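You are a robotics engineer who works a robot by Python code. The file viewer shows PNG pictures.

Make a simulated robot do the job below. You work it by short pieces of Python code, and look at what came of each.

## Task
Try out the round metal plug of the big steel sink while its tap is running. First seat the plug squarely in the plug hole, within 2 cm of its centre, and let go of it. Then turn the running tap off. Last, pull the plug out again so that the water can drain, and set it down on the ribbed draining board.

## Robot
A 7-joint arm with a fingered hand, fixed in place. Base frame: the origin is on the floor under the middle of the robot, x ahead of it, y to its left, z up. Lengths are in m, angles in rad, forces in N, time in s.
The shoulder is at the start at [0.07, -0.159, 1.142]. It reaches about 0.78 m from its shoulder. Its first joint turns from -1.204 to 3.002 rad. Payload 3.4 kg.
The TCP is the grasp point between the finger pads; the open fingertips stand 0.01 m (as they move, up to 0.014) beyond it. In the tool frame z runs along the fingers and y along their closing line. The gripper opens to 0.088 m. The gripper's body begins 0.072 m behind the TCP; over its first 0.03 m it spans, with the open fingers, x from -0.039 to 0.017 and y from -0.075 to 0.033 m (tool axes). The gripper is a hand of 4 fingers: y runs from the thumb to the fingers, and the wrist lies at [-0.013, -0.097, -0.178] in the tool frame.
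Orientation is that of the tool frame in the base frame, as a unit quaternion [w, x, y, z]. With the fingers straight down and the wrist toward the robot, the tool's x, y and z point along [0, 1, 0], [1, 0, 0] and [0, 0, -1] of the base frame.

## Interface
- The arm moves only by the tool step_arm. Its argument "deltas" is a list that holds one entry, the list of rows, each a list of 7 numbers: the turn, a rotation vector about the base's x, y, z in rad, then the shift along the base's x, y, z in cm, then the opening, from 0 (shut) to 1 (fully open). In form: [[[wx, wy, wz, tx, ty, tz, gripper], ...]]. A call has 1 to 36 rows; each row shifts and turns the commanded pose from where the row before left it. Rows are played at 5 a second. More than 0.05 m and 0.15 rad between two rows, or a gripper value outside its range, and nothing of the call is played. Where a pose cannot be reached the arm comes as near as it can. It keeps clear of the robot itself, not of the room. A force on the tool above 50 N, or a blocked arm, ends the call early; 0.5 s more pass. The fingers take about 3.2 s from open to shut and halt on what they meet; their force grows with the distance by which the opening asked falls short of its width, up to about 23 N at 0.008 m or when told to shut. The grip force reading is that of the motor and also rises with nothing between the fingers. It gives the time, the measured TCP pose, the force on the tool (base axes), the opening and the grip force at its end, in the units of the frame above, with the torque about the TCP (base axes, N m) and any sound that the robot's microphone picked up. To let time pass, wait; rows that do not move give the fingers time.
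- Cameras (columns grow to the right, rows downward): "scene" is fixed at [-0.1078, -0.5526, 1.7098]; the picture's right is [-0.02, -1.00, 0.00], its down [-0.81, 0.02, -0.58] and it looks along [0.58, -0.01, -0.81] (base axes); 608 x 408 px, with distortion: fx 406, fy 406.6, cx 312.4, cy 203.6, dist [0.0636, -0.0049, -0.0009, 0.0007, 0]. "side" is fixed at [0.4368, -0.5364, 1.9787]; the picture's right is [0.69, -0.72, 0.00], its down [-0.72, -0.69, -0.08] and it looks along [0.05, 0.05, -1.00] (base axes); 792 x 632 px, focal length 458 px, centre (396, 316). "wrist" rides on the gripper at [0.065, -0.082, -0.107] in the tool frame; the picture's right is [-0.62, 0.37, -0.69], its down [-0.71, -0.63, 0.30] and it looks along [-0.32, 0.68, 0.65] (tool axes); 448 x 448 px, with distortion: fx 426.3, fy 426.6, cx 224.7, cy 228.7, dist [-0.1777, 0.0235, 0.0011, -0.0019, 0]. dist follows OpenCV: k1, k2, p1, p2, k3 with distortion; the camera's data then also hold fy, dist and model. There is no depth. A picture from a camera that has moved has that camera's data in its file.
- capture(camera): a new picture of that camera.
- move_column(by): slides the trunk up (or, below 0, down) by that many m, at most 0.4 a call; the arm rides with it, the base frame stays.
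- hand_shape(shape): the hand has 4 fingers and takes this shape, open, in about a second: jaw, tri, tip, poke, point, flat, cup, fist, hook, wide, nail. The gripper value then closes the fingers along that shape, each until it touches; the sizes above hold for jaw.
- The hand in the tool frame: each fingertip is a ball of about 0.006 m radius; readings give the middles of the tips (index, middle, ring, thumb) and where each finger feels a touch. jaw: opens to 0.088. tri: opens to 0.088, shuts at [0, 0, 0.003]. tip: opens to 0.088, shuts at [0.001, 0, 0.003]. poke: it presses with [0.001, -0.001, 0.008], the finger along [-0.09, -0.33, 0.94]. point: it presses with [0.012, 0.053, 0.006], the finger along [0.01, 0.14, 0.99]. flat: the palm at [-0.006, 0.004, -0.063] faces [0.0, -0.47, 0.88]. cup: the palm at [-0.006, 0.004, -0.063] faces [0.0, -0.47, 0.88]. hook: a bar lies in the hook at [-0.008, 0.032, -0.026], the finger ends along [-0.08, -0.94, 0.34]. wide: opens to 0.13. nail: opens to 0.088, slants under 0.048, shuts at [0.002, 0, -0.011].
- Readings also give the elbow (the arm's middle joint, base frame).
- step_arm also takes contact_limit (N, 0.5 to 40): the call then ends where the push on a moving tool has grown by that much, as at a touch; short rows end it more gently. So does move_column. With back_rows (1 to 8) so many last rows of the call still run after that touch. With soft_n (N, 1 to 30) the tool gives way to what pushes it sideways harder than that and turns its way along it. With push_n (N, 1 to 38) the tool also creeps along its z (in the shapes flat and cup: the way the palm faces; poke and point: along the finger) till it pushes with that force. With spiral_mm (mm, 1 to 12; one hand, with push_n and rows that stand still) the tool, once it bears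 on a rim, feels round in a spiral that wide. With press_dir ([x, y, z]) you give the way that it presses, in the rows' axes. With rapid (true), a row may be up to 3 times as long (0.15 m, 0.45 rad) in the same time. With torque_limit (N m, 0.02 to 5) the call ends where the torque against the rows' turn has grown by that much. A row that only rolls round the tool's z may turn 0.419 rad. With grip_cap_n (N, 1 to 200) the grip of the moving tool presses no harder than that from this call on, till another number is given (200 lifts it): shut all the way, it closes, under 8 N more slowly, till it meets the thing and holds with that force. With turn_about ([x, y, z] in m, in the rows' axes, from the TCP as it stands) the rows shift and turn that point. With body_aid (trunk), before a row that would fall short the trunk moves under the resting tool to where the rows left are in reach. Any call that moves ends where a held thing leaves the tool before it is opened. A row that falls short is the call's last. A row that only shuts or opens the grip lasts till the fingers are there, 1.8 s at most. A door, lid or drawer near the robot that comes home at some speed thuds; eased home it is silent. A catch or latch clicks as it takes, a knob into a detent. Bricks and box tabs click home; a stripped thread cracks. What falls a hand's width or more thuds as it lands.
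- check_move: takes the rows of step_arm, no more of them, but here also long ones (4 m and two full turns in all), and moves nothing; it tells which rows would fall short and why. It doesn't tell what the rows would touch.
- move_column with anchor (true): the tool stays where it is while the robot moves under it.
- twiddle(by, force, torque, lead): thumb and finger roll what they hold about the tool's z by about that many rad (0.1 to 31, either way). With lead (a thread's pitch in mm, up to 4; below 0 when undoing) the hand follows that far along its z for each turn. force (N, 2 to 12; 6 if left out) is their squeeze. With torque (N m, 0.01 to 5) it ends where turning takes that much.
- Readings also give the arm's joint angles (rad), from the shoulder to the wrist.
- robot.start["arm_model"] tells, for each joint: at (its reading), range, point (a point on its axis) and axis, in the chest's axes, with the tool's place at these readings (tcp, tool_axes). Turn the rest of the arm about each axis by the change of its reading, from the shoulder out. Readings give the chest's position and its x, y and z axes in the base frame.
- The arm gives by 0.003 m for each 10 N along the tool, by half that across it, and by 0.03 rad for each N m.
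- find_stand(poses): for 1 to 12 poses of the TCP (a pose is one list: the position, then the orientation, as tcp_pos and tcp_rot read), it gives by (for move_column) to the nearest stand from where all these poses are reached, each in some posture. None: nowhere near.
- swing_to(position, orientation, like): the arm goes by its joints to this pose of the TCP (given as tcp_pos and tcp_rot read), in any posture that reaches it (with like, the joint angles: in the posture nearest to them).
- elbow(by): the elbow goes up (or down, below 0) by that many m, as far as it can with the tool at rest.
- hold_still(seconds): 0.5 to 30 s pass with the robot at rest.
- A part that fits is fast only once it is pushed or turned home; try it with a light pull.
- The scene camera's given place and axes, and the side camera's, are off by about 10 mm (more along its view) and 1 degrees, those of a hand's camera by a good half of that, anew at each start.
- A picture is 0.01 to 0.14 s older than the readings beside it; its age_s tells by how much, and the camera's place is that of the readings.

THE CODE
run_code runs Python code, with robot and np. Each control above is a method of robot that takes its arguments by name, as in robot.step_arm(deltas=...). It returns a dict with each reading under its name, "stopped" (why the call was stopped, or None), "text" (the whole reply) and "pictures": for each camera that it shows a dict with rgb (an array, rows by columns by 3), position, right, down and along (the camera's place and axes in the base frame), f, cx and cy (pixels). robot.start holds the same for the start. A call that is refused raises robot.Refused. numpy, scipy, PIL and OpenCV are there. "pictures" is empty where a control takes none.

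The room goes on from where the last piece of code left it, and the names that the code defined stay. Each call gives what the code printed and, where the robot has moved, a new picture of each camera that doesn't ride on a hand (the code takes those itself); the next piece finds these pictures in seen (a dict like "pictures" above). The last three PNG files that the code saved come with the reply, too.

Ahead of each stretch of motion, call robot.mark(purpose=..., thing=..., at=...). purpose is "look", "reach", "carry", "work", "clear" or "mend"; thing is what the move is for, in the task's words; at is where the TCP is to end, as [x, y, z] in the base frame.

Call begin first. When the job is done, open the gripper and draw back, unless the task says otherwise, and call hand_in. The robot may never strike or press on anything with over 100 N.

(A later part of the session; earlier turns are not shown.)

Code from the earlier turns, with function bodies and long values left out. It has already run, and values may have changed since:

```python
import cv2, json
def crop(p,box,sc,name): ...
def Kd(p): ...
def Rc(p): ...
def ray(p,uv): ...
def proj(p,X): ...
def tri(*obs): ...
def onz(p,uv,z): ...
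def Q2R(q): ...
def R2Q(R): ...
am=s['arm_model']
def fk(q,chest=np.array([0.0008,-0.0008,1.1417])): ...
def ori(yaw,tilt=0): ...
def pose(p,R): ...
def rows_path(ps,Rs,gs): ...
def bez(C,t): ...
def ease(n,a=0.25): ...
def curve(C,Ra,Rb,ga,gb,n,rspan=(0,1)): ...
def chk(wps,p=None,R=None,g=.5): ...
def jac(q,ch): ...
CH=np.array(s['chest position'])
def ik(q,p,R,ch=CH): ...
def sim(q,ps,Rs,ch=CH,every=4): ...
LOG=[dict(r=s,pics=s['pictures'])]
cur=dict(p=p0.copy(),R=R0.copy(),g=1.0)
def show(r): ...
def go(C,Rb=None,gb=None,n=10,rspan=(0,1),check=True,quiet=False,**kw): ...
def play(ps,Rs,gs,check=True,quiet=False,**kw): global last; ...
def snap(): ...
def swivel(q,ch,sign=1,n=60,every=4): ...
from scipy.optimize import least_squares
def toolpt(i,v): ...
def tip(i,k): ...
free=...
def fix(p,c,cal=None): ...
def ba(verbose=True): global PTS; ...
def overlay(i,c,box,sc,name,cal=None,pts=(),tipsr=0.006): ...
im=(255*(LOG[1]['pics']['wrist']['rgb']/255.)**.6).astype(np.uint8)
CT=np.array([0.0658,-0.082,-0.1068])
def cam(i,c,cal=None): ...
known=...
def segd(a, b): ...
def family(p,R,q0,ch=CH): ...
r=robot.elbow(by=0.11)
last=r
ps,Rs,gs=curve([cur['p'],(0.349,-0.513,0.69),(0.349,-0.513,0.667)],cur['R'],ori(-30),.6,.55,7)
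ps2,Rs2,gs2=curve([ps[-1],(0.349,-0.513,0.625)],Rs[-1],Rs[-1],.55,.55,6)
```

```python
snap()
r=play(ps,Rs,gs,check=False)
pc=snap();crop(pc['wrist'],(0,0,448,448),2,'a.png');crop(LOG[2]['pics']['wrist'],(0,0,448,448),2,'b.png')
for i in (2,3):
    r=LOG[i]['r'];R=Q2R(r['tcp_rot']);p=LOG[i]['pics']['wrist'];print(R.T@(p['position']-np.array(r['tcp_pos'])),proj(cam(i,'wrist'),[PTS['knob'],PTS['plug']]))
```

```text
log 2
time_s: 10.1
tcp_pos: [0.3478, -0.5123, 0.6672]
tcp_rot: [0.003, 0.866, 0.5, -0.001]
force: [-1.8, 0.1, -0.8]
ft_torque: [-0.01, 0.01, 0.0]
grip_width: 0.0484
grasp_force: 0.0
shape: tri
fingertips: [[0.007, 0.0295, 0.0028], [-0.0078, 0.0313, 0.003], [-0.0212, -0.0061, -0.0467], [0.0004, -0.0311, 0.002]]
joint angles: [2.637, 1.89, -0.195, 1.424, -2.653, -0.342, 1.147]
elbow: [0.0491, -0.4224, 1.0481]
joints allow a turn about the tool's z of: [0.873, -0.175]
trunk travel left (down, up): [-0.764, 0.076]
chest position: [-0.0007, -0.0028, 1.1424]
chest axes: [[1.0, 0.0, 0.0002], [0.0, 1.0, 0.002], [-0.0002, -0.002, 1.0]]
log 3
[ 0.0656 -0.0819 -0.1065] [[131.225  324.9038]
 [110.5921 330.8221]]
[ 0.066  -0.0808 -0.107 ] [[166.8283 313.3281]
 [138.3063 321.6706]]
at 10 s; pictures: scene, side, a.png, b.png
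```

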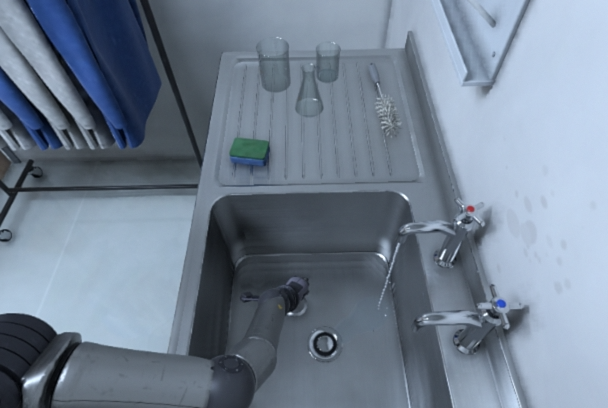

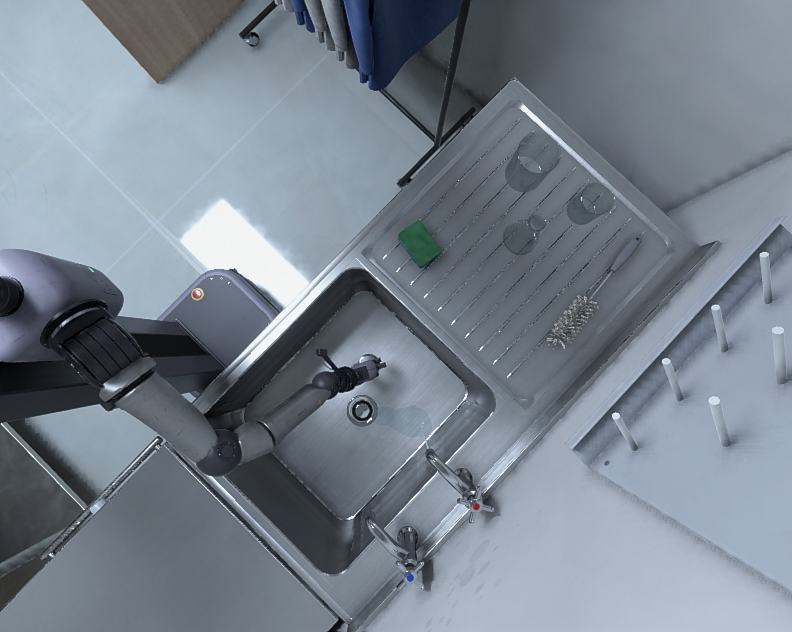

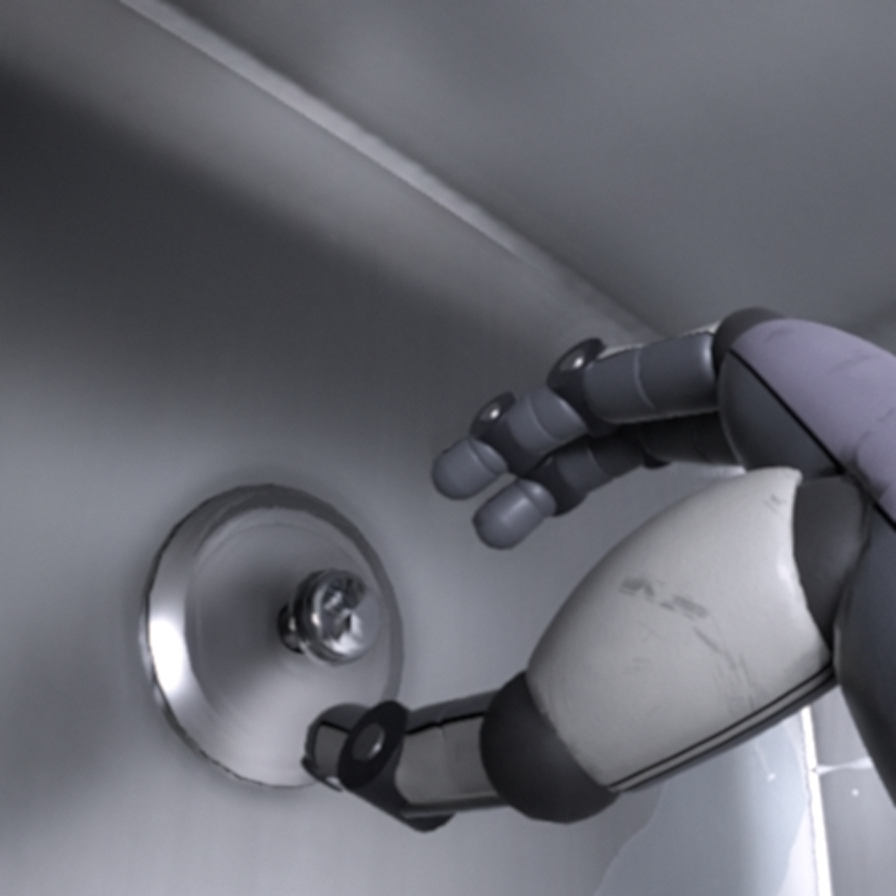

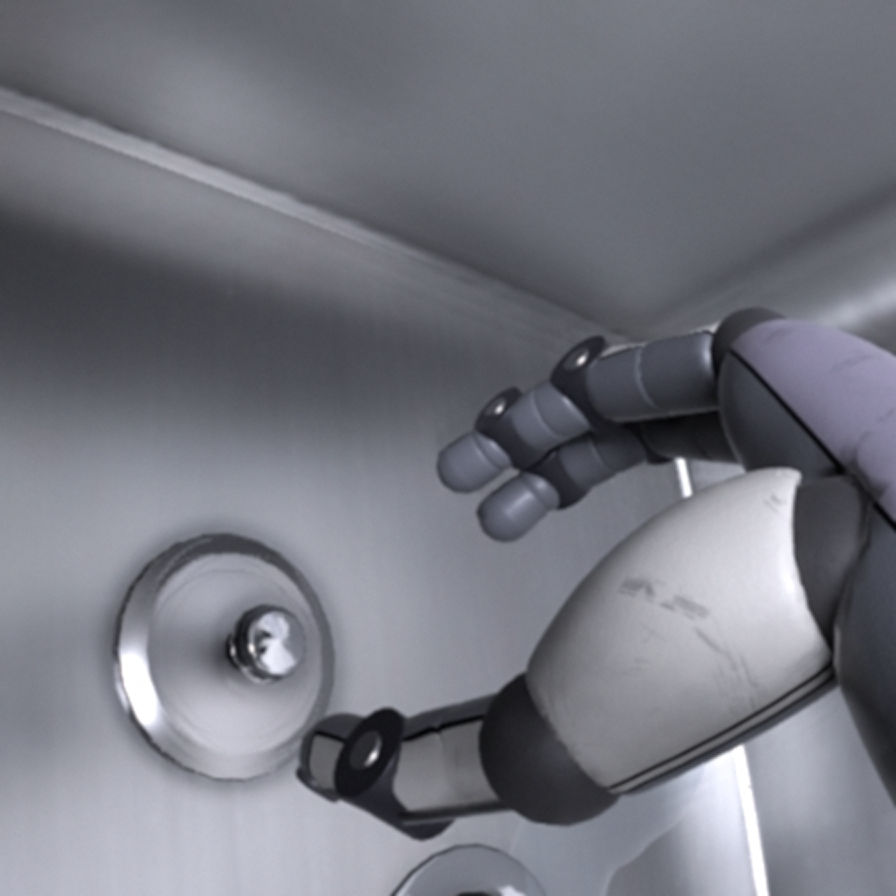

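```python
from scipy.ndimage import map_coordinates, gaussian_filter
def circ(c,r,n=60): t=np.linspace(0,2*np.pi,n,endpoint=False);return np.array(c)+r*np.c_[np.cos(t),np.sin(t),0*t]
def refine(img,pts,w=3):
    g=gaussian_filter(img.astype(float).mean(2),.7);e=cv2.fitEllipse(np.array(pts,np.float32));(cx,cy),(a,b),an=e;an=np.radians(an);out=[]
    for t in np.linspace(0,6.283,72,endpoint=False):
        v=np.array([a/2*np.cos(t),b/2*np.sin(t)]);v=np.array([[np.cos(an),-np.sin(an)],[np.sin(an),np.cos(an)]])@v;n=v/np.linalg.norm(v)
        ss=np.arange(-w,w+.01,.2);P=np.array([cx,cy])+v+ss[:,None]*n;val=map_coordinates(g,[P[:,1],P[:,0]],order=1);d=np.gradient(val);k=np.argmax(d)
        if 0<k<len(ss)-1 and d[k]>.8: out.append(P[k])
    return np.array(out)
E={2:refine(LOG[2]['pics']['wrist']['rgb'],np.array([(112,660),(145,567),(220,533),(295,565),(334,660),(235,780),(150,745)])/2),
   3:refine(LOG[3]['pics']['wrist']['rgb'],np.array([(140,630),(175,525),(265,484),(355,528),(403,645),(285,787),(190,747)])/2)}
def fitc(E,x0):
    def res(x): return np.concatenate([[ (np.linalg.norm(onz(cam(i,'wrist'),uv,x[2])[:2]-x[:2])-x[3])*2000 for uv in E[i]] for i in E])
    o=least_squares(res,x0,loss='cauchy',x_scale=.01);return o.x,np.median(np.abs(o.fun))
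print(fitc(E,[.349,-.513,.612,.034]))
known+=[(3,'wrist',(229,236.3),tip(3,0),1.5),(3,'wrist',(249.5,261),tip(3,1),1.5)]
for i in E: print(i,cv2.fitEllipse(E[i].astype(np.float32)))
for z in (.6,.605,.61,.615,.62):
  for i in E:
    P=np.array([onz(cam(i,'wrist'),uv,z)[:2] for uv in E[i]]);o=least_squares(lambda x:(np.linalg.norm(P-x[:2],axis=1)-x[2])*2000,[.349,-.513,.034],loss='cauchy',x_scale=.01);print(z,i,o.x)
crop(LOG[3]['pics']['wrist'],(125,265,210,350),10,'a.png')
crop(LOG[2]['pics']['wrist'],(90,280,175,365),10,'b.png')
```

```text
(array([ 0.351 , -0.5133,  0.6172,  0.0348]), np.float64(0.9672011409679535))
2 ((111.71780395507812, 328.7288513183594), (110.13599395751953, 125.69699096679688), 166.01869201660156)
3 ((136.2565460205078, 318.1129150390625), (128.8728485107422, 154.5775604248047), 164.9254913330078)
0.6 2 [ 0.353  -0.5246  0.038 ]
0.6 3 [ 0.3562 -0.5238  0.0386]
0.605 2 [ 0.3523 -0.5216  0.0371]
0.605 3 [ 0.3547 -0.5206  0.0375]
0.61 2 [ 0.3516 -0.5187  0.0363]
0.61 3 [ 0.3532 -0.5174  0.0364]
0.615 2 [ 0.3509 -0.5157  0.0355]
0.615 3 [ 0.3518 -0.5141  0.0354]
0.62 2 [ 0.3502 -0.5127  0.0347]
0.62 3 [ 0.3503 -0.5109  0.0343]
at 10 s; pictures: a.png, b.png
```

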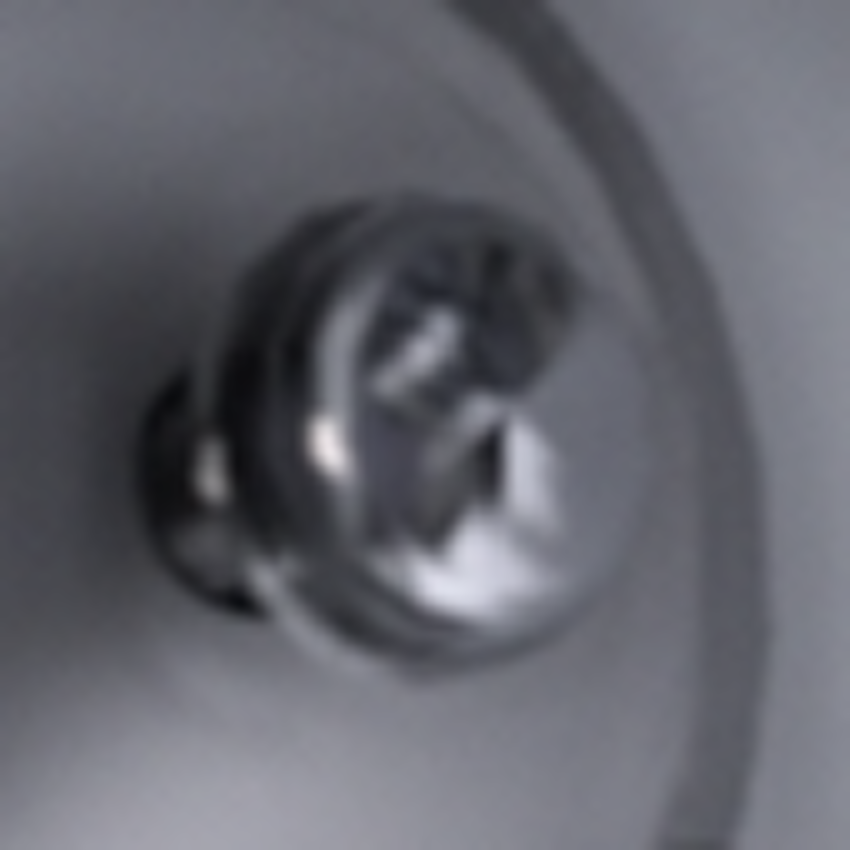

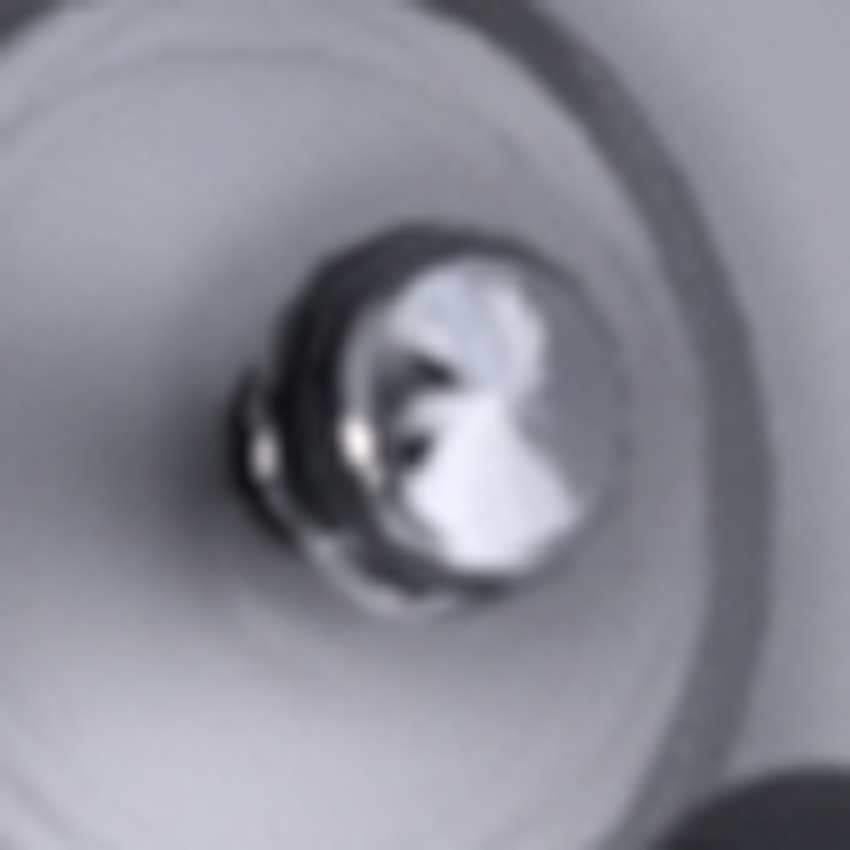

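```python
def onaxis(p,uv,xy):
    o,v=ray(p,uv);t=(np.array(xy)-o[:2])@v[:2]/(v[:2]@v[:2]);return o+t*v
for n,uv in [('stem base',(148,313.5)),('knob low',(163,309.5)),('knob mid',(167.5,308.3)),('top',(174.5,306.5))]: print(n,onaxis(cam(3,'wrist'),uv,(.3511,-.5128)))
print(onaxis(cam(2,'wrist'),(138.5,321),(.3507,-.5144)))
c=np.array([.3511,-.5128,0])
pts=np.vstack([circ(c+[0,0,.617],.0348),circ(c+[0,0,.625],.0065,20),circ(c+[0,0,.636],.01,30),circ(c+[0,0,.642],.008,30)])
overlay(3,'wrist',(60,200,290,410),4,'a.png',pts=pts)
for i in (2,3):
    uv=proj(cam(i,'wrist'),[(.3506,-.5144,.6172),(.3511,-.5127,.6172)][i-2])[0];free['plug'].append((i,'wrist',tuple(uv),1.5))
free['knob']+=[(2,'wrist',(136,321.3),1.5),(3,'wrist',(171,307.4),1.5)]
ba(False)
```

```text
stem base [ 0.3513 -0.5127  0.6209]
knob low [ 0.3512 -0.5128  0.6322]
knob mid [ 0.3511 -0.5128  0.6354]
top [ 0.351  -0.5128  0.6401]
[ 0.3505 -0.5145  0.6398]
scene [ 0.0017 -0.0036  0.0195  0.012  -0.0017  0.0048]
side [ 0.0038 -0.0048  0.0045 -0.0069  0.0003 -0.    ]
wrist [ 0.0006  0.0021 -0.0094  0.0048 -0.0038 -0.0019]
knob [ 0.3503 -0.5123  0.639 ] [0.001  0.0021 0.003 ]
plug [ 0.3504 -0.5125  0.6181] [0.0011 0.0021 0.0034]
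hole [ 0.2419 -0.5917  0.6121] [0.0016 0.0025 0.0062]
red [ 0.3327 -0.8517  1.0849] [0.0026 0.0029 0.0038]
blue [ 0.1524 -0.8518  1.0849] [0.0026 0.0031 0.0039]
corner [ 1.1189 -0.2856  0.8956] [0.0069 0.0029 0.0063]
splash [ 1.118  -0.8935  0.9564] [0.0087 0.0054 0.0079]
flask [ 0.8346 -0.5658  1.0362] [0.0043 0.0027 0.0053]
rib3 [ 0.5772 -0.5012  0.8951] [0.0029 0.0024 0.0048]
rib4 [ 0.5776 -0.5459  0.8945] [0.0033 0.0024 0.0062]
rib5 [ 0.5763 -0.5916  0.8962] [0.0033 0.0025 0.0062]
rib8 [ 0.5766 -0.7254  0.8967] [0.0035 0.0031 0.0063]
rib9 [ 0.5776 -0.7702  0.8952] [0.0032 0.0032 0.0048]
at 10 s; pictures: a.png
```

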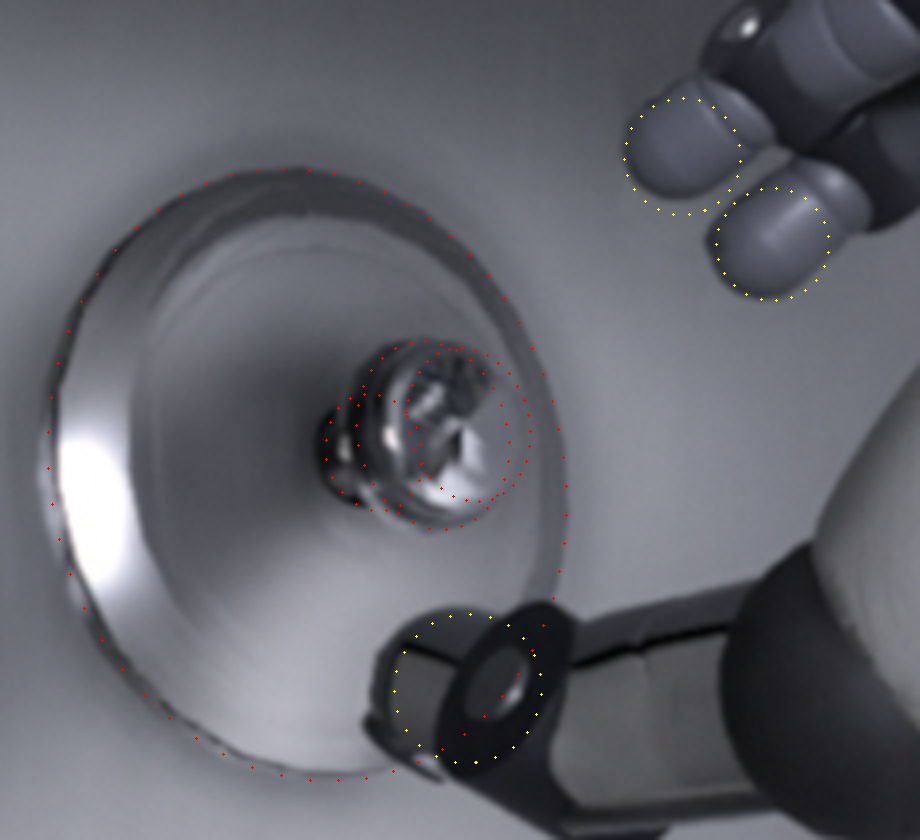

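```python
robot.mark(purpose='reach',thing='plug',at=[0.3515,-0.5125,0.635])
r=go([(0.3515,-0.5125,0.655),(0.3515,-0.5125,0.635)],None,.4,7,contact_limit=4)
pc=snap();i=len(LOG)-1
c=np.array([.3506,-.5122,0])
pts=np.vstack([circ(c+[0,0,.618],.0347),circ(c+[0,0,.636],.01,30)])
overlay(i,'wrist',(70,190,310,410),4,'a.png',pts=pts)
```

```text
time_s: 12.2
tcp_pos: [0.3504, -0.5119, 0.635]
tcp_rot: [0.001, 0.866, 0.5, -0.001]
force: [-0.6, -0.1, -0.1]
ft_torque: [0.0, -0.04, 0.02]
grip_width: 0.0356
grasp_force: 0.1
shape: tri
fingertips: [[0.0068, 0.0233, 0.0024], [-0.0079, 0.0229, 0.0029], [-0.0216, -0.0058, -0.0456], [-0.0006, -0.0244, 0.0041]]
joint angles: [2.782, 2.059, -0.215, 1.288, -2.566, -0.342, 0.871]
elbow: [0.0473, -0.4026, 1.0074]
joints allow a turn about the tool's z of: [0.349, -0.175]
trunk travel left (down, up): [-0.764, 0.076]
chest position: [-0.0006, -0.0014, 1.1414]
chest axes: [[1.0, 0.0, 0.0002], [0.0, 1.0, 0.0019], [-0.0002, -0.0019, 1.0]]
log 4
at 12 s; pictures: scene, side, a.png
```

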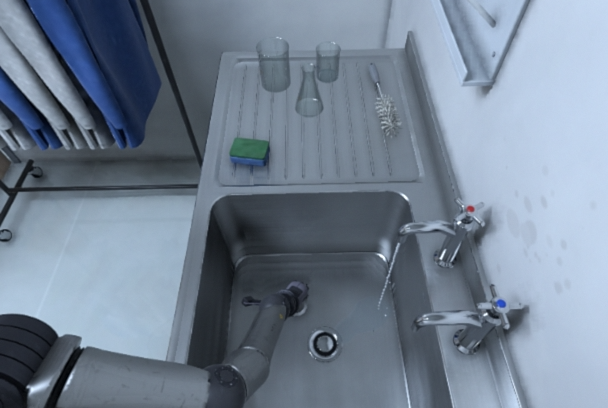

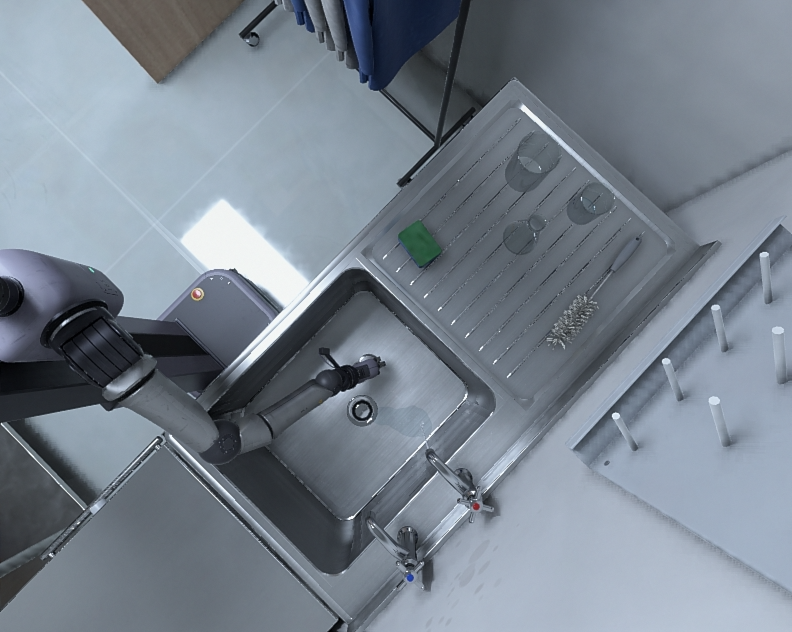

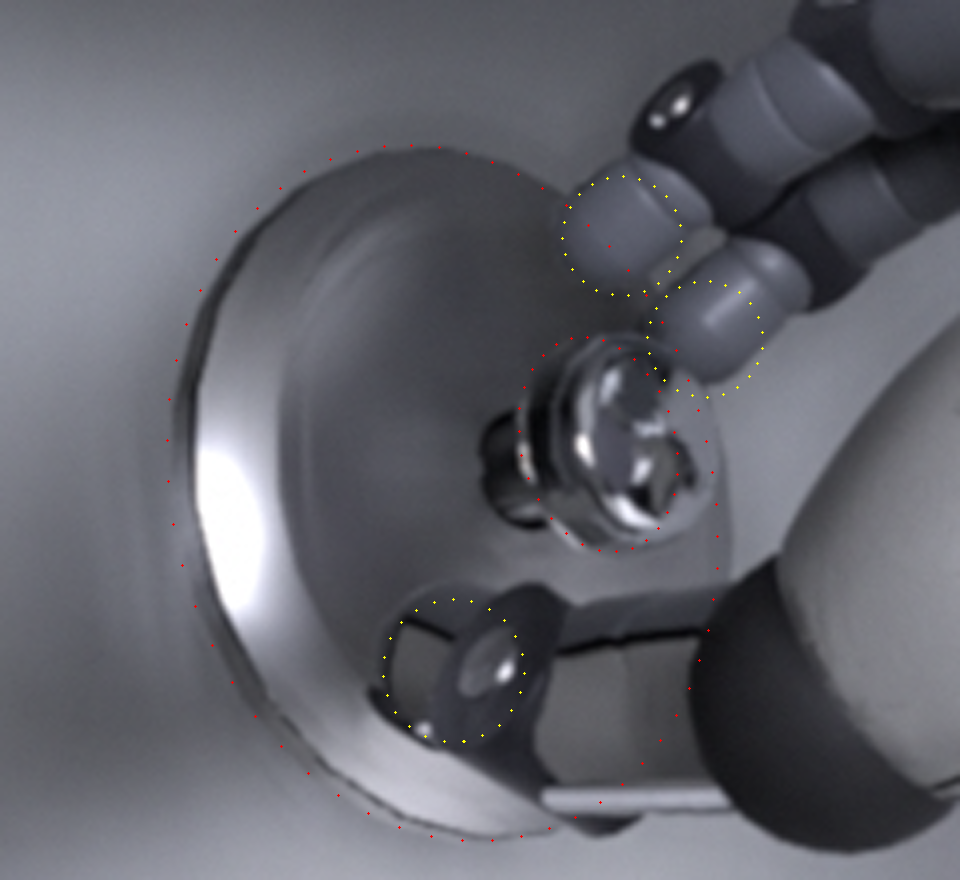

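```python
E[4]=refine(LOG[4]['pics']['wrist']['rgb'],np.array([(174,450),(215,280),(320,172),(430,147),(540,187),(730,520),(490,838),(300,750)])/4+[70,190]-.4,w=2)
print(fitc(E,[.349,-.513,.612,.034]))
for z in (.615,.618,.62,.622):
  for i in E:
    P=np.array([onz(cam(i,'wrist'),uv,z)[:2] for uv in E[i]]);o=least_squares(lambda x:(np.linalg.norm(P-x[:2],axis=1)-x[2])*2000,[.349,-.513,.034],loss='cauchy',x_scale=.01);print(z,i,o.x)
ps,Rs,gs=curve([LOG[3]['r']['tcp_pos'],LOG[4]['r']['tcp_pos']],cur['R'],cur['R'],0,0,6);sim(LOG[3]['r']['joint angles'],ps,Rs,every=0)
for yaw in (-45,-30,-15):
    print(yaw)
    ps,Rs,gs=curve([cur['p'],(0.3515,-.5125,.70),(0.26,-.578,.70),(0.2425,-.5915,.675)],cur['R'],ori(yaw),0,0,12)
    sim(last['joint angles'],ps,Rs,every=2)
    ps2,Rs2,gs2=curve([ps[-1],(0.2425,-.5915,.62)],Rs[-1],Rs[-1],0,0,8)
    print(robot.check_move(deltas=[rows_path(ps+ps2[1:],Rs+Rs2[1:],gs+gs2[1:])])['text'])
```

```text
(array([ 0.3503, -0.5125,  0.6196,  0.0346]), np.float64(0.8317424275126467))
0.615 2 [ 0.3509 -0.5156  0.0355]
0.615 3 [ 0.3517 -0.5142  0.0354]
0.615 4 [ 0.352  -0.5167  0.0358]
0.618 2 [ 0.3505 -0.5138  0.035 ]
0.618 3 [ 0.3509 -0.5122  0.0348]
0.618 4 [ 0.3509 -0.5142  0.035 ]
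0.62 2 [ 0.3502 -0.5127  0.0347]
0.62 3 [ 0.3503 -0.511   0.0343]
0.62 4 [ 0.3502 -0.5126  0.0345]
0.622 2 [ 0.3499 -0.5115  0.0344]
0.622 3 [ 0.3497 -0.5097  0.0339]
0.622 4 [ 0.3496 -0.511   0.0339]
[ 0.35  -0.512  0.635] [ 2.83  2.   -0.35  1.27 -2.62 -0.29  1.03] el [ 0.058 -0.409  1.016] wr [ 0.26  -0.474  0.813]
-45
[ 0.35  -0.513  0.647] [ 2.74  2.03 -0.18  1.32 -2.56 -0.36  0.9 ] el [ 0.045 -0.407  1.013] wr [ 0.261 -0.474  0.825]
[ 0.335 -0.525  0.674] [ 2.51  1.97  0.01  1.44 -2.58 -0.4   1.03] el [ 0.03  -0.417  1.039] wr [ 0.247 -0.48   0.852]
[ 0.307 -0.545  0.688] [ 2.27  1.95  0.22  1.48 -2.57 -0.38  1.08] el [ 0.013 -0.42   1.058] wr [ 0.222 -0.495  0.866]
[ 0.277 -0.566  0.69 ] [ 2.14  1.98  0.33  1.46 -2.54 -0.34  1.08] el [-0.001 -0.419  1.065] wr [ 0.195 -0.512  0.868]
[ 0.25  -0.586  0.682] [ 2.11  2.    0.33  1.39 -2.52 -0.29  1.08] el [-0.009 -0.416  1.063] wr [ 0.172 -0.527  0.86 ]
[ 0.242 -0.592  0.675] [ 2.14  2.01  0.29  1.35 -2.52 -0.27  1.08] el [-0.009 -0.415  1.059] wr [ 0.165 -0.532  0.853]
every row is in reach
fingertips at the last pose, as now bent (base frame): [[0.263, -0.602, 0.618], [0.252, -0.612, 0.618], [0.223, -0.601, 0.667], [0.225, -0.573, 0.617]]
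-30
[ 0.35  -0.513  0.647] [ 2.74  2.02 -0.2   1.32 -2.54 -0.34  0.89] el [ 0.047 -0.408  1.015] wr [ 0.26  -0.476  0.825]
[ 0.335 -0.525  0.674] [ 2.5   1.91 -0.04  1.42 -2.52 -0.31  0.98] el [ 0.037 -0.421  1.049] wr [ 0.244 -0.487  0.852]
[ 0.307 -0.545  0.688] [ 2.2   1.86  0.18  1.44 -2.49 -0.22  1.02] el [ 0.027 -0.428  1.076] wr [ 0.217 -0.507  0.866]
[ 0.277 -0.566  0.69 ] [ 2.    1.84  0.29  1.39 -2.44 -0.1   1.01] el [ 0.021 -0.43   1.09 ] wr [ 0.187 -0.528  0.868]
[ 0.25  -0.586  0.682] [ 1.98  1.82  0.23  1.3  -2.41  0.02  1.02] el [ 0.023 -0.431  1.092] wr [ 0.16  -0.548  0.86 ]
[ 0.242 -0.592  0.675] [ 2.05  1.82  0.13  1.25 -2.41  0.06  1.03] el [ 0.026 -0.43   1.087] wr [ 0.152 -0.554  0.853]
every row is in reach
fingertips at the last pose, as now bent (base frame): [[0.265, -0.596, 0.618], [0.258, -0.609, 0.618], [0.226, -0.605, 0.667], [0.221, -0.578, 0.617]]
-15
[ 0.35  -0.513  0.647] [ 2.75  2.01 -0.22  1.31 -2.52 -0.32  0.87] el [ 0.049 -0.41   1.018] wr [ 0.259 -0.477  0.825]
[ 0.335 -0.525  0.674] [ 2.51  1.86 -0.11  1.39 -2.46 -0.23  0.93] el [ 0.045 -0.426  1.059] wr [ 0.242 -0.494  0.852]
[ 0.307 -0.545  0.688] [ 2.16  1.75  0.1   1.39 -2.42 -0.06  0.98] el [ 0.046 -0.434  1.092] wr [ 0.213 -0.519  0.866]
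[ 0.277 -0.566  0.69 ] [ 1.88  1.7   0.24  1.31 -2.41  0.13  1.  ] el [ 0.05  -0.437  1.107] wr [ 0.181 -0.546  0.868]
[ 0.25  -0.586  0.682] [ 2.07  1.68 -0.06  1.18 -2.41  0.31  1.02] el [ 0.056 -0.436  1.102] wr [ 0.154 -0.571  0.86 ]
[ 0.242 -0.592  0.675] [ 2.27  1.71 -0.24  1.11 -2.54  0.35  1.09] el [ 0.052 -0.434  1.091] wr [ 0.146 -0.578  0.853]
every row is in reach
fingertips at the last pose, as now bent (base frame): [[0.266, -0.589, 0.618], [0.262, -0.604, 0.618], [0.231, -0.609, 0.667], [0.219, -0.584, 0.617]]
at 12 s; pictures: scene, side
```

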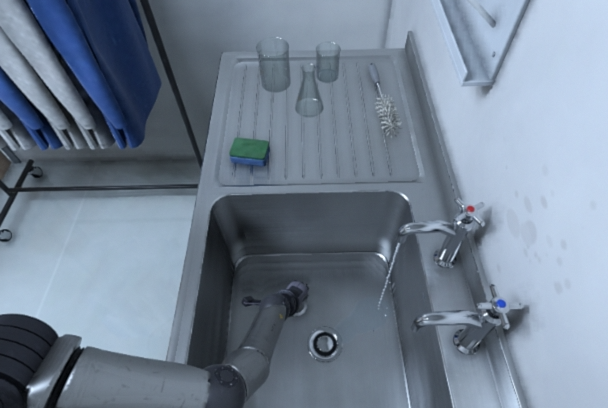

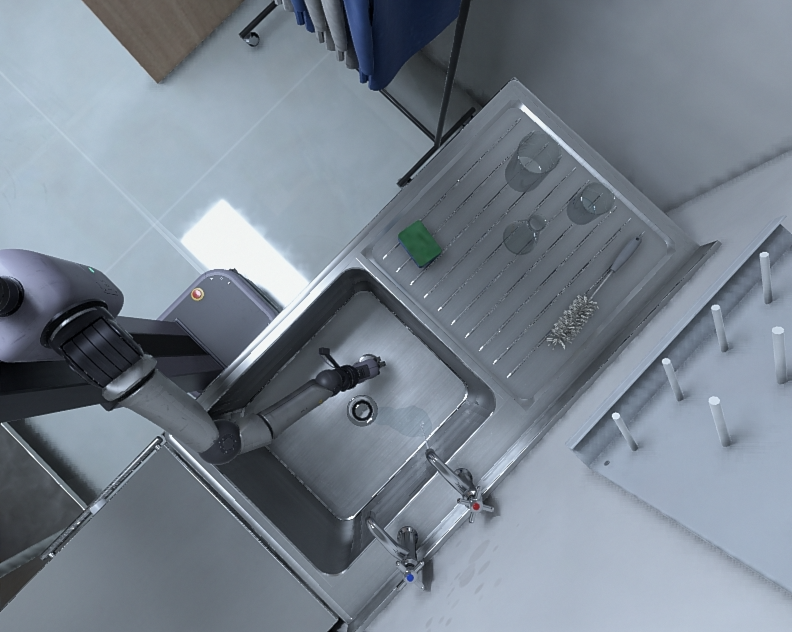

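```python
robot.mark(purpose='reach',thing='plug',at=[0.3515,-0.5125,0.635])
r=robot.step_arm(deltas=[[[0,0,0,0,0,0,0]]*2],grip_cap_n=12);last=r;cur['g']=0;show(r)
pc=snap();i=len(LOG)-1
c=np.array([.3503,-.5125,0])
pts=np.vstack([circ(c+[0,0,.6196],.0346)])
overlay(i,'wrist',(70,190,310,410),4,'a.png',pts=pts)
```

```text
time_s: 14.2
tcp_pos: [0.3506, -0.5119, 0.6349]
tcp_rot: [0.001, 0.866, 0.5, 0.0]
force: [-0.6, 0.3, 0.6]
mean force: [0.04, 0.02, -0.12]
ft_torque: [-0.04, -0.01, 0.01]
grip_width: 0.011
grasp_force: 10.2
shape: tri
fingertips: [[0.0066, 0.0079, 0.0033], [-0.0086, 0.01, 0.0033], [-0.0216, -0.0065, -0.0521], [0.0014, -0.0122, 0.0024]]
touch: [[0.0048, 0.0083, -0.0001], [-0.0074, 0.0088, 0.0029], -, [0.0003, -0.0106, 0.0009]]
joint angles: [2.782, 2.059, -0.215, 1.288, -2.566, -0.342, 0.871]
elbow: [0.0473, -0.4026, 1.0074]
joints allow a turn about the tool's z of: [0.349, -0.175]
trunk travel left (down, up): [-0.764, 0.076]
chest position: [-0.0006, -0.0015, 1.1414]
chest axes: [[1.0, 0.0, 0.0002], [0.0, 1.0, 0.002], [-0.0002, -0.002, 1.0]]
log 5
at 14 s; pictures: scene, side, a.png
```

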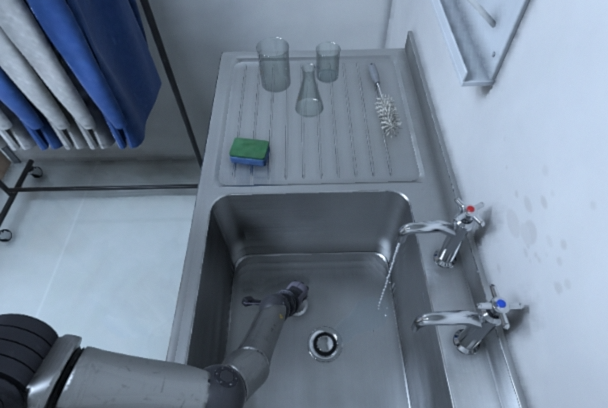

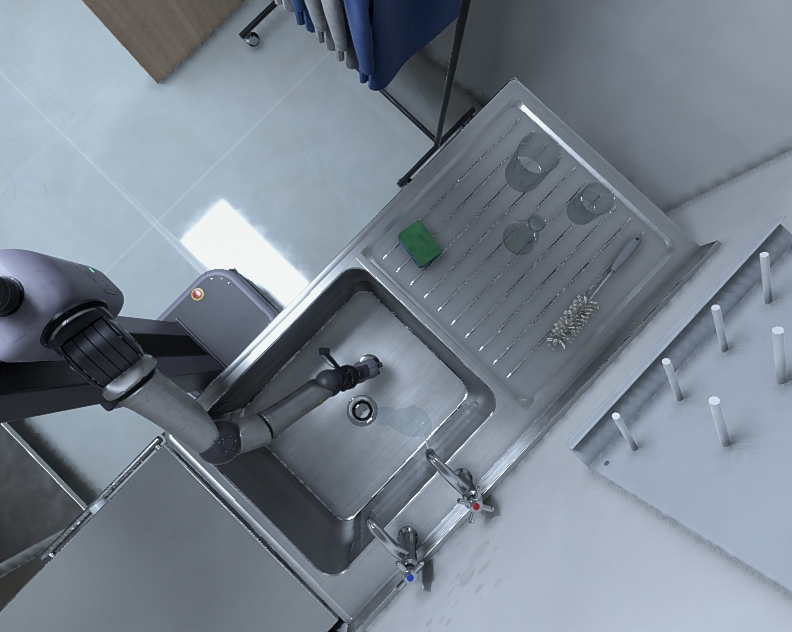

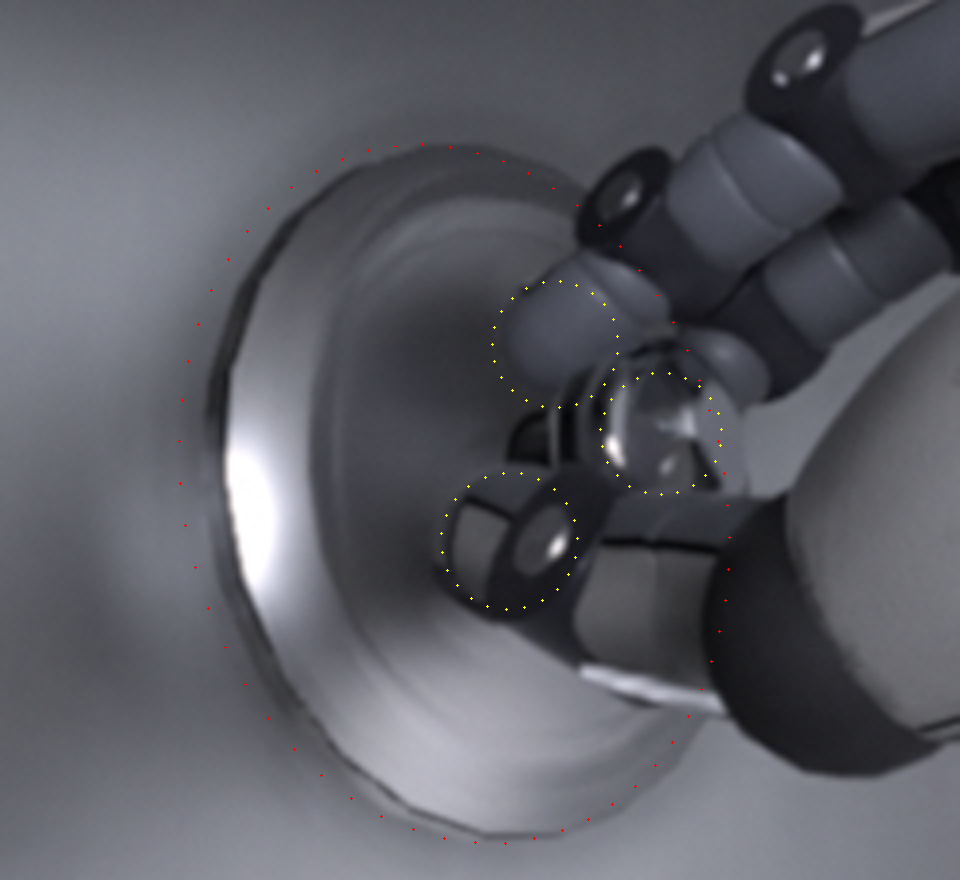

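```python
robot.mark(purpose='carry',thing='plug',at=[0.2425,-0.5915,0.628])
r=go([(0.3515,-.5125,.69),(0.29,-.557,.705),(0.2435,-.5915,.69)],ori(-45),0,12)
pc=snap();i=len(LOG)-1
pts=np.vstack([circ(PTS['hole'],.0463),circ(PTS['hole'],.0297)])
overlay(i,'wrist',(0,170,300,448),3,'a.png',pts=pts)
```

```text
time_s: 17.1
tcp_pos: [0.2425, -0.5906, 0.69]
tcp_rot: [-0.001, 0.923, 0.384, 0.0]
force: [-0.3, 0.0, -0.5]
ft_torque: [0.01, -0.02, -0.02]
grip_width: 0.0105
grasp_force: 11.8
shape: tri
fingertips: [[0.0066, 0.0079, 0.0033], [-0.0068, 0.0099, 0.0025], [-0.0207, -0.0029, -0.055], [0.0001, -0.012, 0.0022]]
touch: [[0.0048, 0.0072, 0.0035], [-0.0072, 0.0097, 0.0008], -, [0.0, -0.01, 0.001]]
joint angles: [2.042, 2.028, 0.422, 1.426, -2.478, -0.305, 1.028]
elbow: [-0.021, -0.4166, 1.0649]
joints allow a turn about the tool's z of: [1.571, -1.222]
trunk travel left (down, up): [-0.764, 0.076]
chest position: [-0.001, -0.0016, 1.1414]
chest axes: [[1.0, 0.0, 0.0005], [0.0, 1.0, 0.0021], [-0.0005, -0.0021, 1.0]]
log 6
at 17 s; pictures: scene, side, a.png
```

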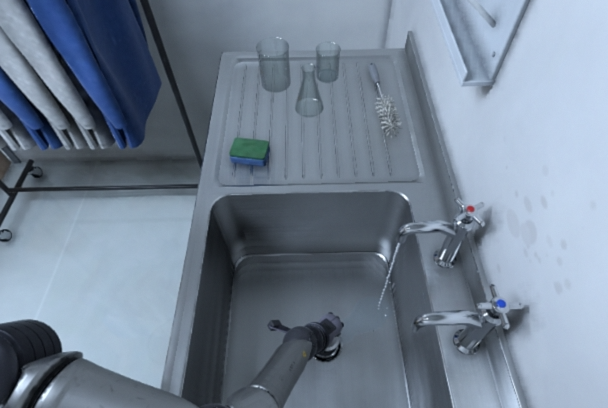

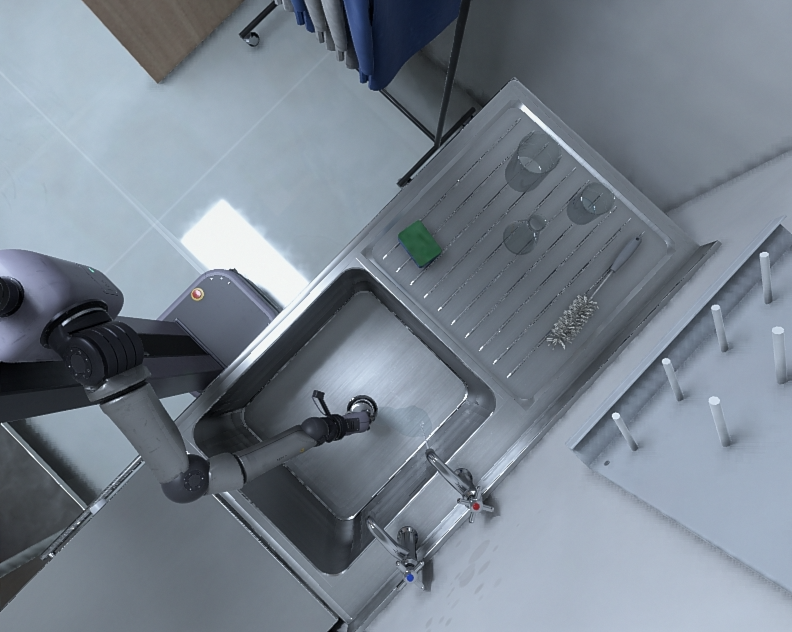

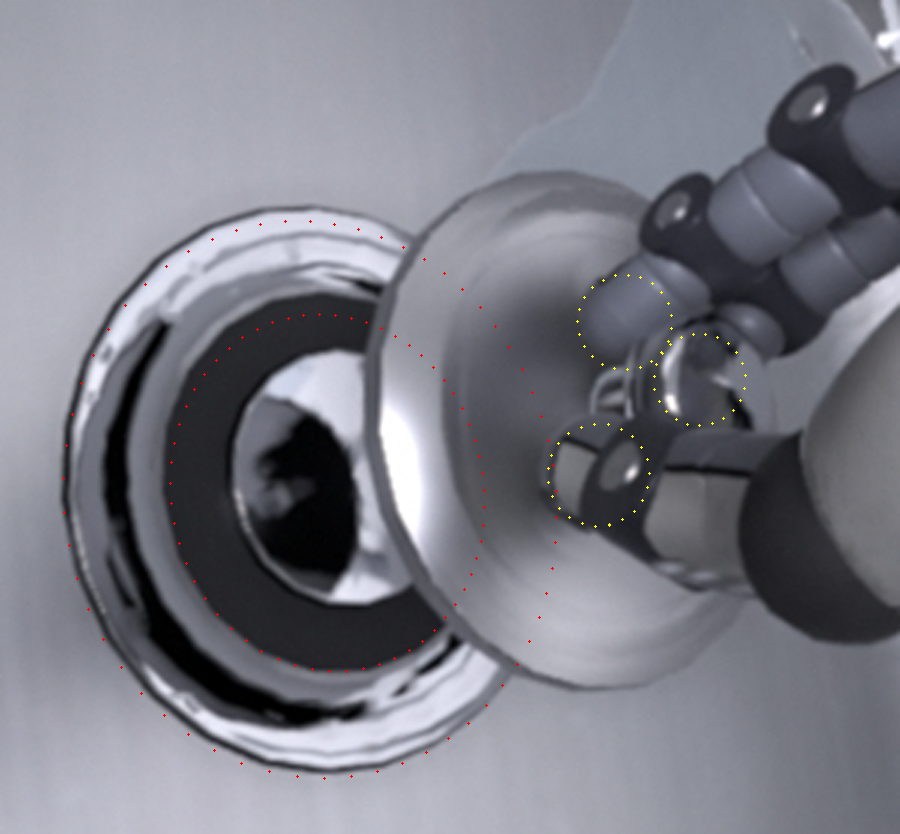

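```python
img=LOG[6]['pics']['wrist']['rgb']
fl=np.array([(63,470),(85,360),(140,275),(220,220),(305,205),(380,220),(80,580),(140,685),(230,753),(330,773),(430,747),(495,692)])/3+[0,170]-.33
dk=np.array([(165,470),(180,380),(235,317),(320,291),(375,302),(180,560),(235,635),(340,673),(420,648)])/3+[0,170]-.33
pl=np.array([(363,400),(385,290),(450,203),(540,171),(620,187),(385,520),(450,625),(520,675),(595,689),(680,662),(735,600)])/3+[0,170]-.33
def cz(i,uvs,z,c='wrist'):
    P=np.array([onz(cam(i,c),uv,z)[:2] for uv in uvs]);o=least_squares(lambda x:(np.linalg.norm(P-x[:2],axis=1)-x[2])*2000,[*P.mean(0),.034],loss='cauchy',x_scale=.01);return o.x,np.abs(o.fun).mean()/2
for z in (.606,.61,.613,.616): print(z,cz(6,fl,z),cz(6,dk,z))
for z in (.674,.676,.678): print(z,cz(6,pl,z))
print(onz(cam(0,'side'),(362,410.2),.612)-onz(cam(0,'side'),(368.3,364.8),.6196)+[.3503,-.5125,.6196],onz(cam(0,'scene'),(324.8,343.8),.612)-onz(cam(0,'scene'),(294.5,304.3),.6196)+[.3503,-.5125,.6196])
```

```text
0.606 (array([ 0.2442, -0.5963,  0.0489]), np.float64(0.14918514431312005)) (array([ 0.2443, -0.5962,  0.0329]), np.float64(0.16538899826891518))
0.61 (array([ 0.2438, -0.594 ,  0.0479]), np.float64(0.14631077128714198)) (array([ 0.2439, -0.5939,  0.0323]), np.float64(0.16228942293236723))
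0.613 (array([ 0.2436, -0.5922,  0.0471]), np.float64(0.14415070730667764)) (array([ 0.2437, -0.5921,  0.0318]), np.float64(0.1599622487010744))
0.616 (array([ 0.2433, -0.5904,  0.0464]), np.float64(0.1419868809811765)) (array([ 0.2434, -0.5903,  0.0313]), np.float64(0.15763249817890837))
0.674 (array([ 0.2423, -0.5946,  0.0348]), np.float64(0.2462726964802233))
0.676 (array([ 0.242 , -0.5928,  0.0343]), np.float64(0.242479775108232))
0.678 (array([ 0.2418, -0.591 ,  0.0337]), np.float64(0.23868642474521434))
[ 0.2418 -0.5916  0.612 ] [ 0.2432 -0.5917  0.612 ]
at 17 s; pictures: none, as the robot has not moved
```

```python
robot.mark(purpose='carry',thing='plug',at=[0.2446,-0.5915,0.628])
r=go([(0.2446,-.5915,.641)],None,0,6,quiet=True);print(r['tcp_pos'],r['force'],r['elbow'],r['joint angles'])
pc=snap();i=len(LOG)-1
H=np.array([.2434,-.5926,.612])
overlay(i,'wrist',(0,170,300,448),3,'a.png',pts=np.vstack([circ(H,.0474),circ(H,.032)]))
if r['elbow'][2]>0.975:
    ps=[cur['p']-[0,0,.0012*k] for k in range(19)]
    r=play(ps,[cur['R']]*19,[0]*19,contact_limit=3)
    pc=snap();i=len(LOG)-1
    overlay(i,'wrist',(0,170,300,448),3,'b.png',pts=np.vstack([circ(H,.0474)]))
```

```text
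[0.2432, -0.5905, 0.6414] [0.1, 0.0, -0.6] [-0.0006, -0.4056, 1.0292] [2.368, 2.07, 0.12, 1.234, -2.517, -0.239, 0.991]
log 7
time_s: 21.2
tcp_pos: [0.2437, -0.5895, 0.6345]
tcp_rot: [-0.002, 0.923, 0.384, 0.0]
force: [0.1, -0.4, 0.4]
ft_torque: [0.03, 0.01, -0.03]
grip_width: 0.011
grasp_force: 11.8
shape: tri
fingertips: [[0.0066, 0.0079, 0.0033], [-0.0074, 0.0096, 0.0028], [-0.0207, -0.0029, -0.055], [0.0005, -0.0103, 0.0022]]
touch: [[0.0039, 0.0083, 0.0039], [-0.0089, 0.0104, 0.001], -, [0.0, -0.0096, 0.0016]]
joint angles: [2.423, 2.082, 0.07, 1.194, -2.512, -0.225, 0.974]
elbow: [0.0026, -0.4027, 1.0216]
joints allow a turn about the tool's z of: [1.222, -0.698]
trunk travel left (down, up): [-0.765, 0.075]
chest position: [-0.0009, -0.0015, 1.1414]
chest axes: [[1.0, 0.0, 0.0005], [0.0, 1.0, 0.002], [-0.0005, -0.002, 1.0]]
stopped in row 10: the force on the tool changed by as much as was asked; the commanded pose now lies on the row's line, as far along as the tool got
log 8
at 21 s; pictures: scene, side, a.png, b.png
```

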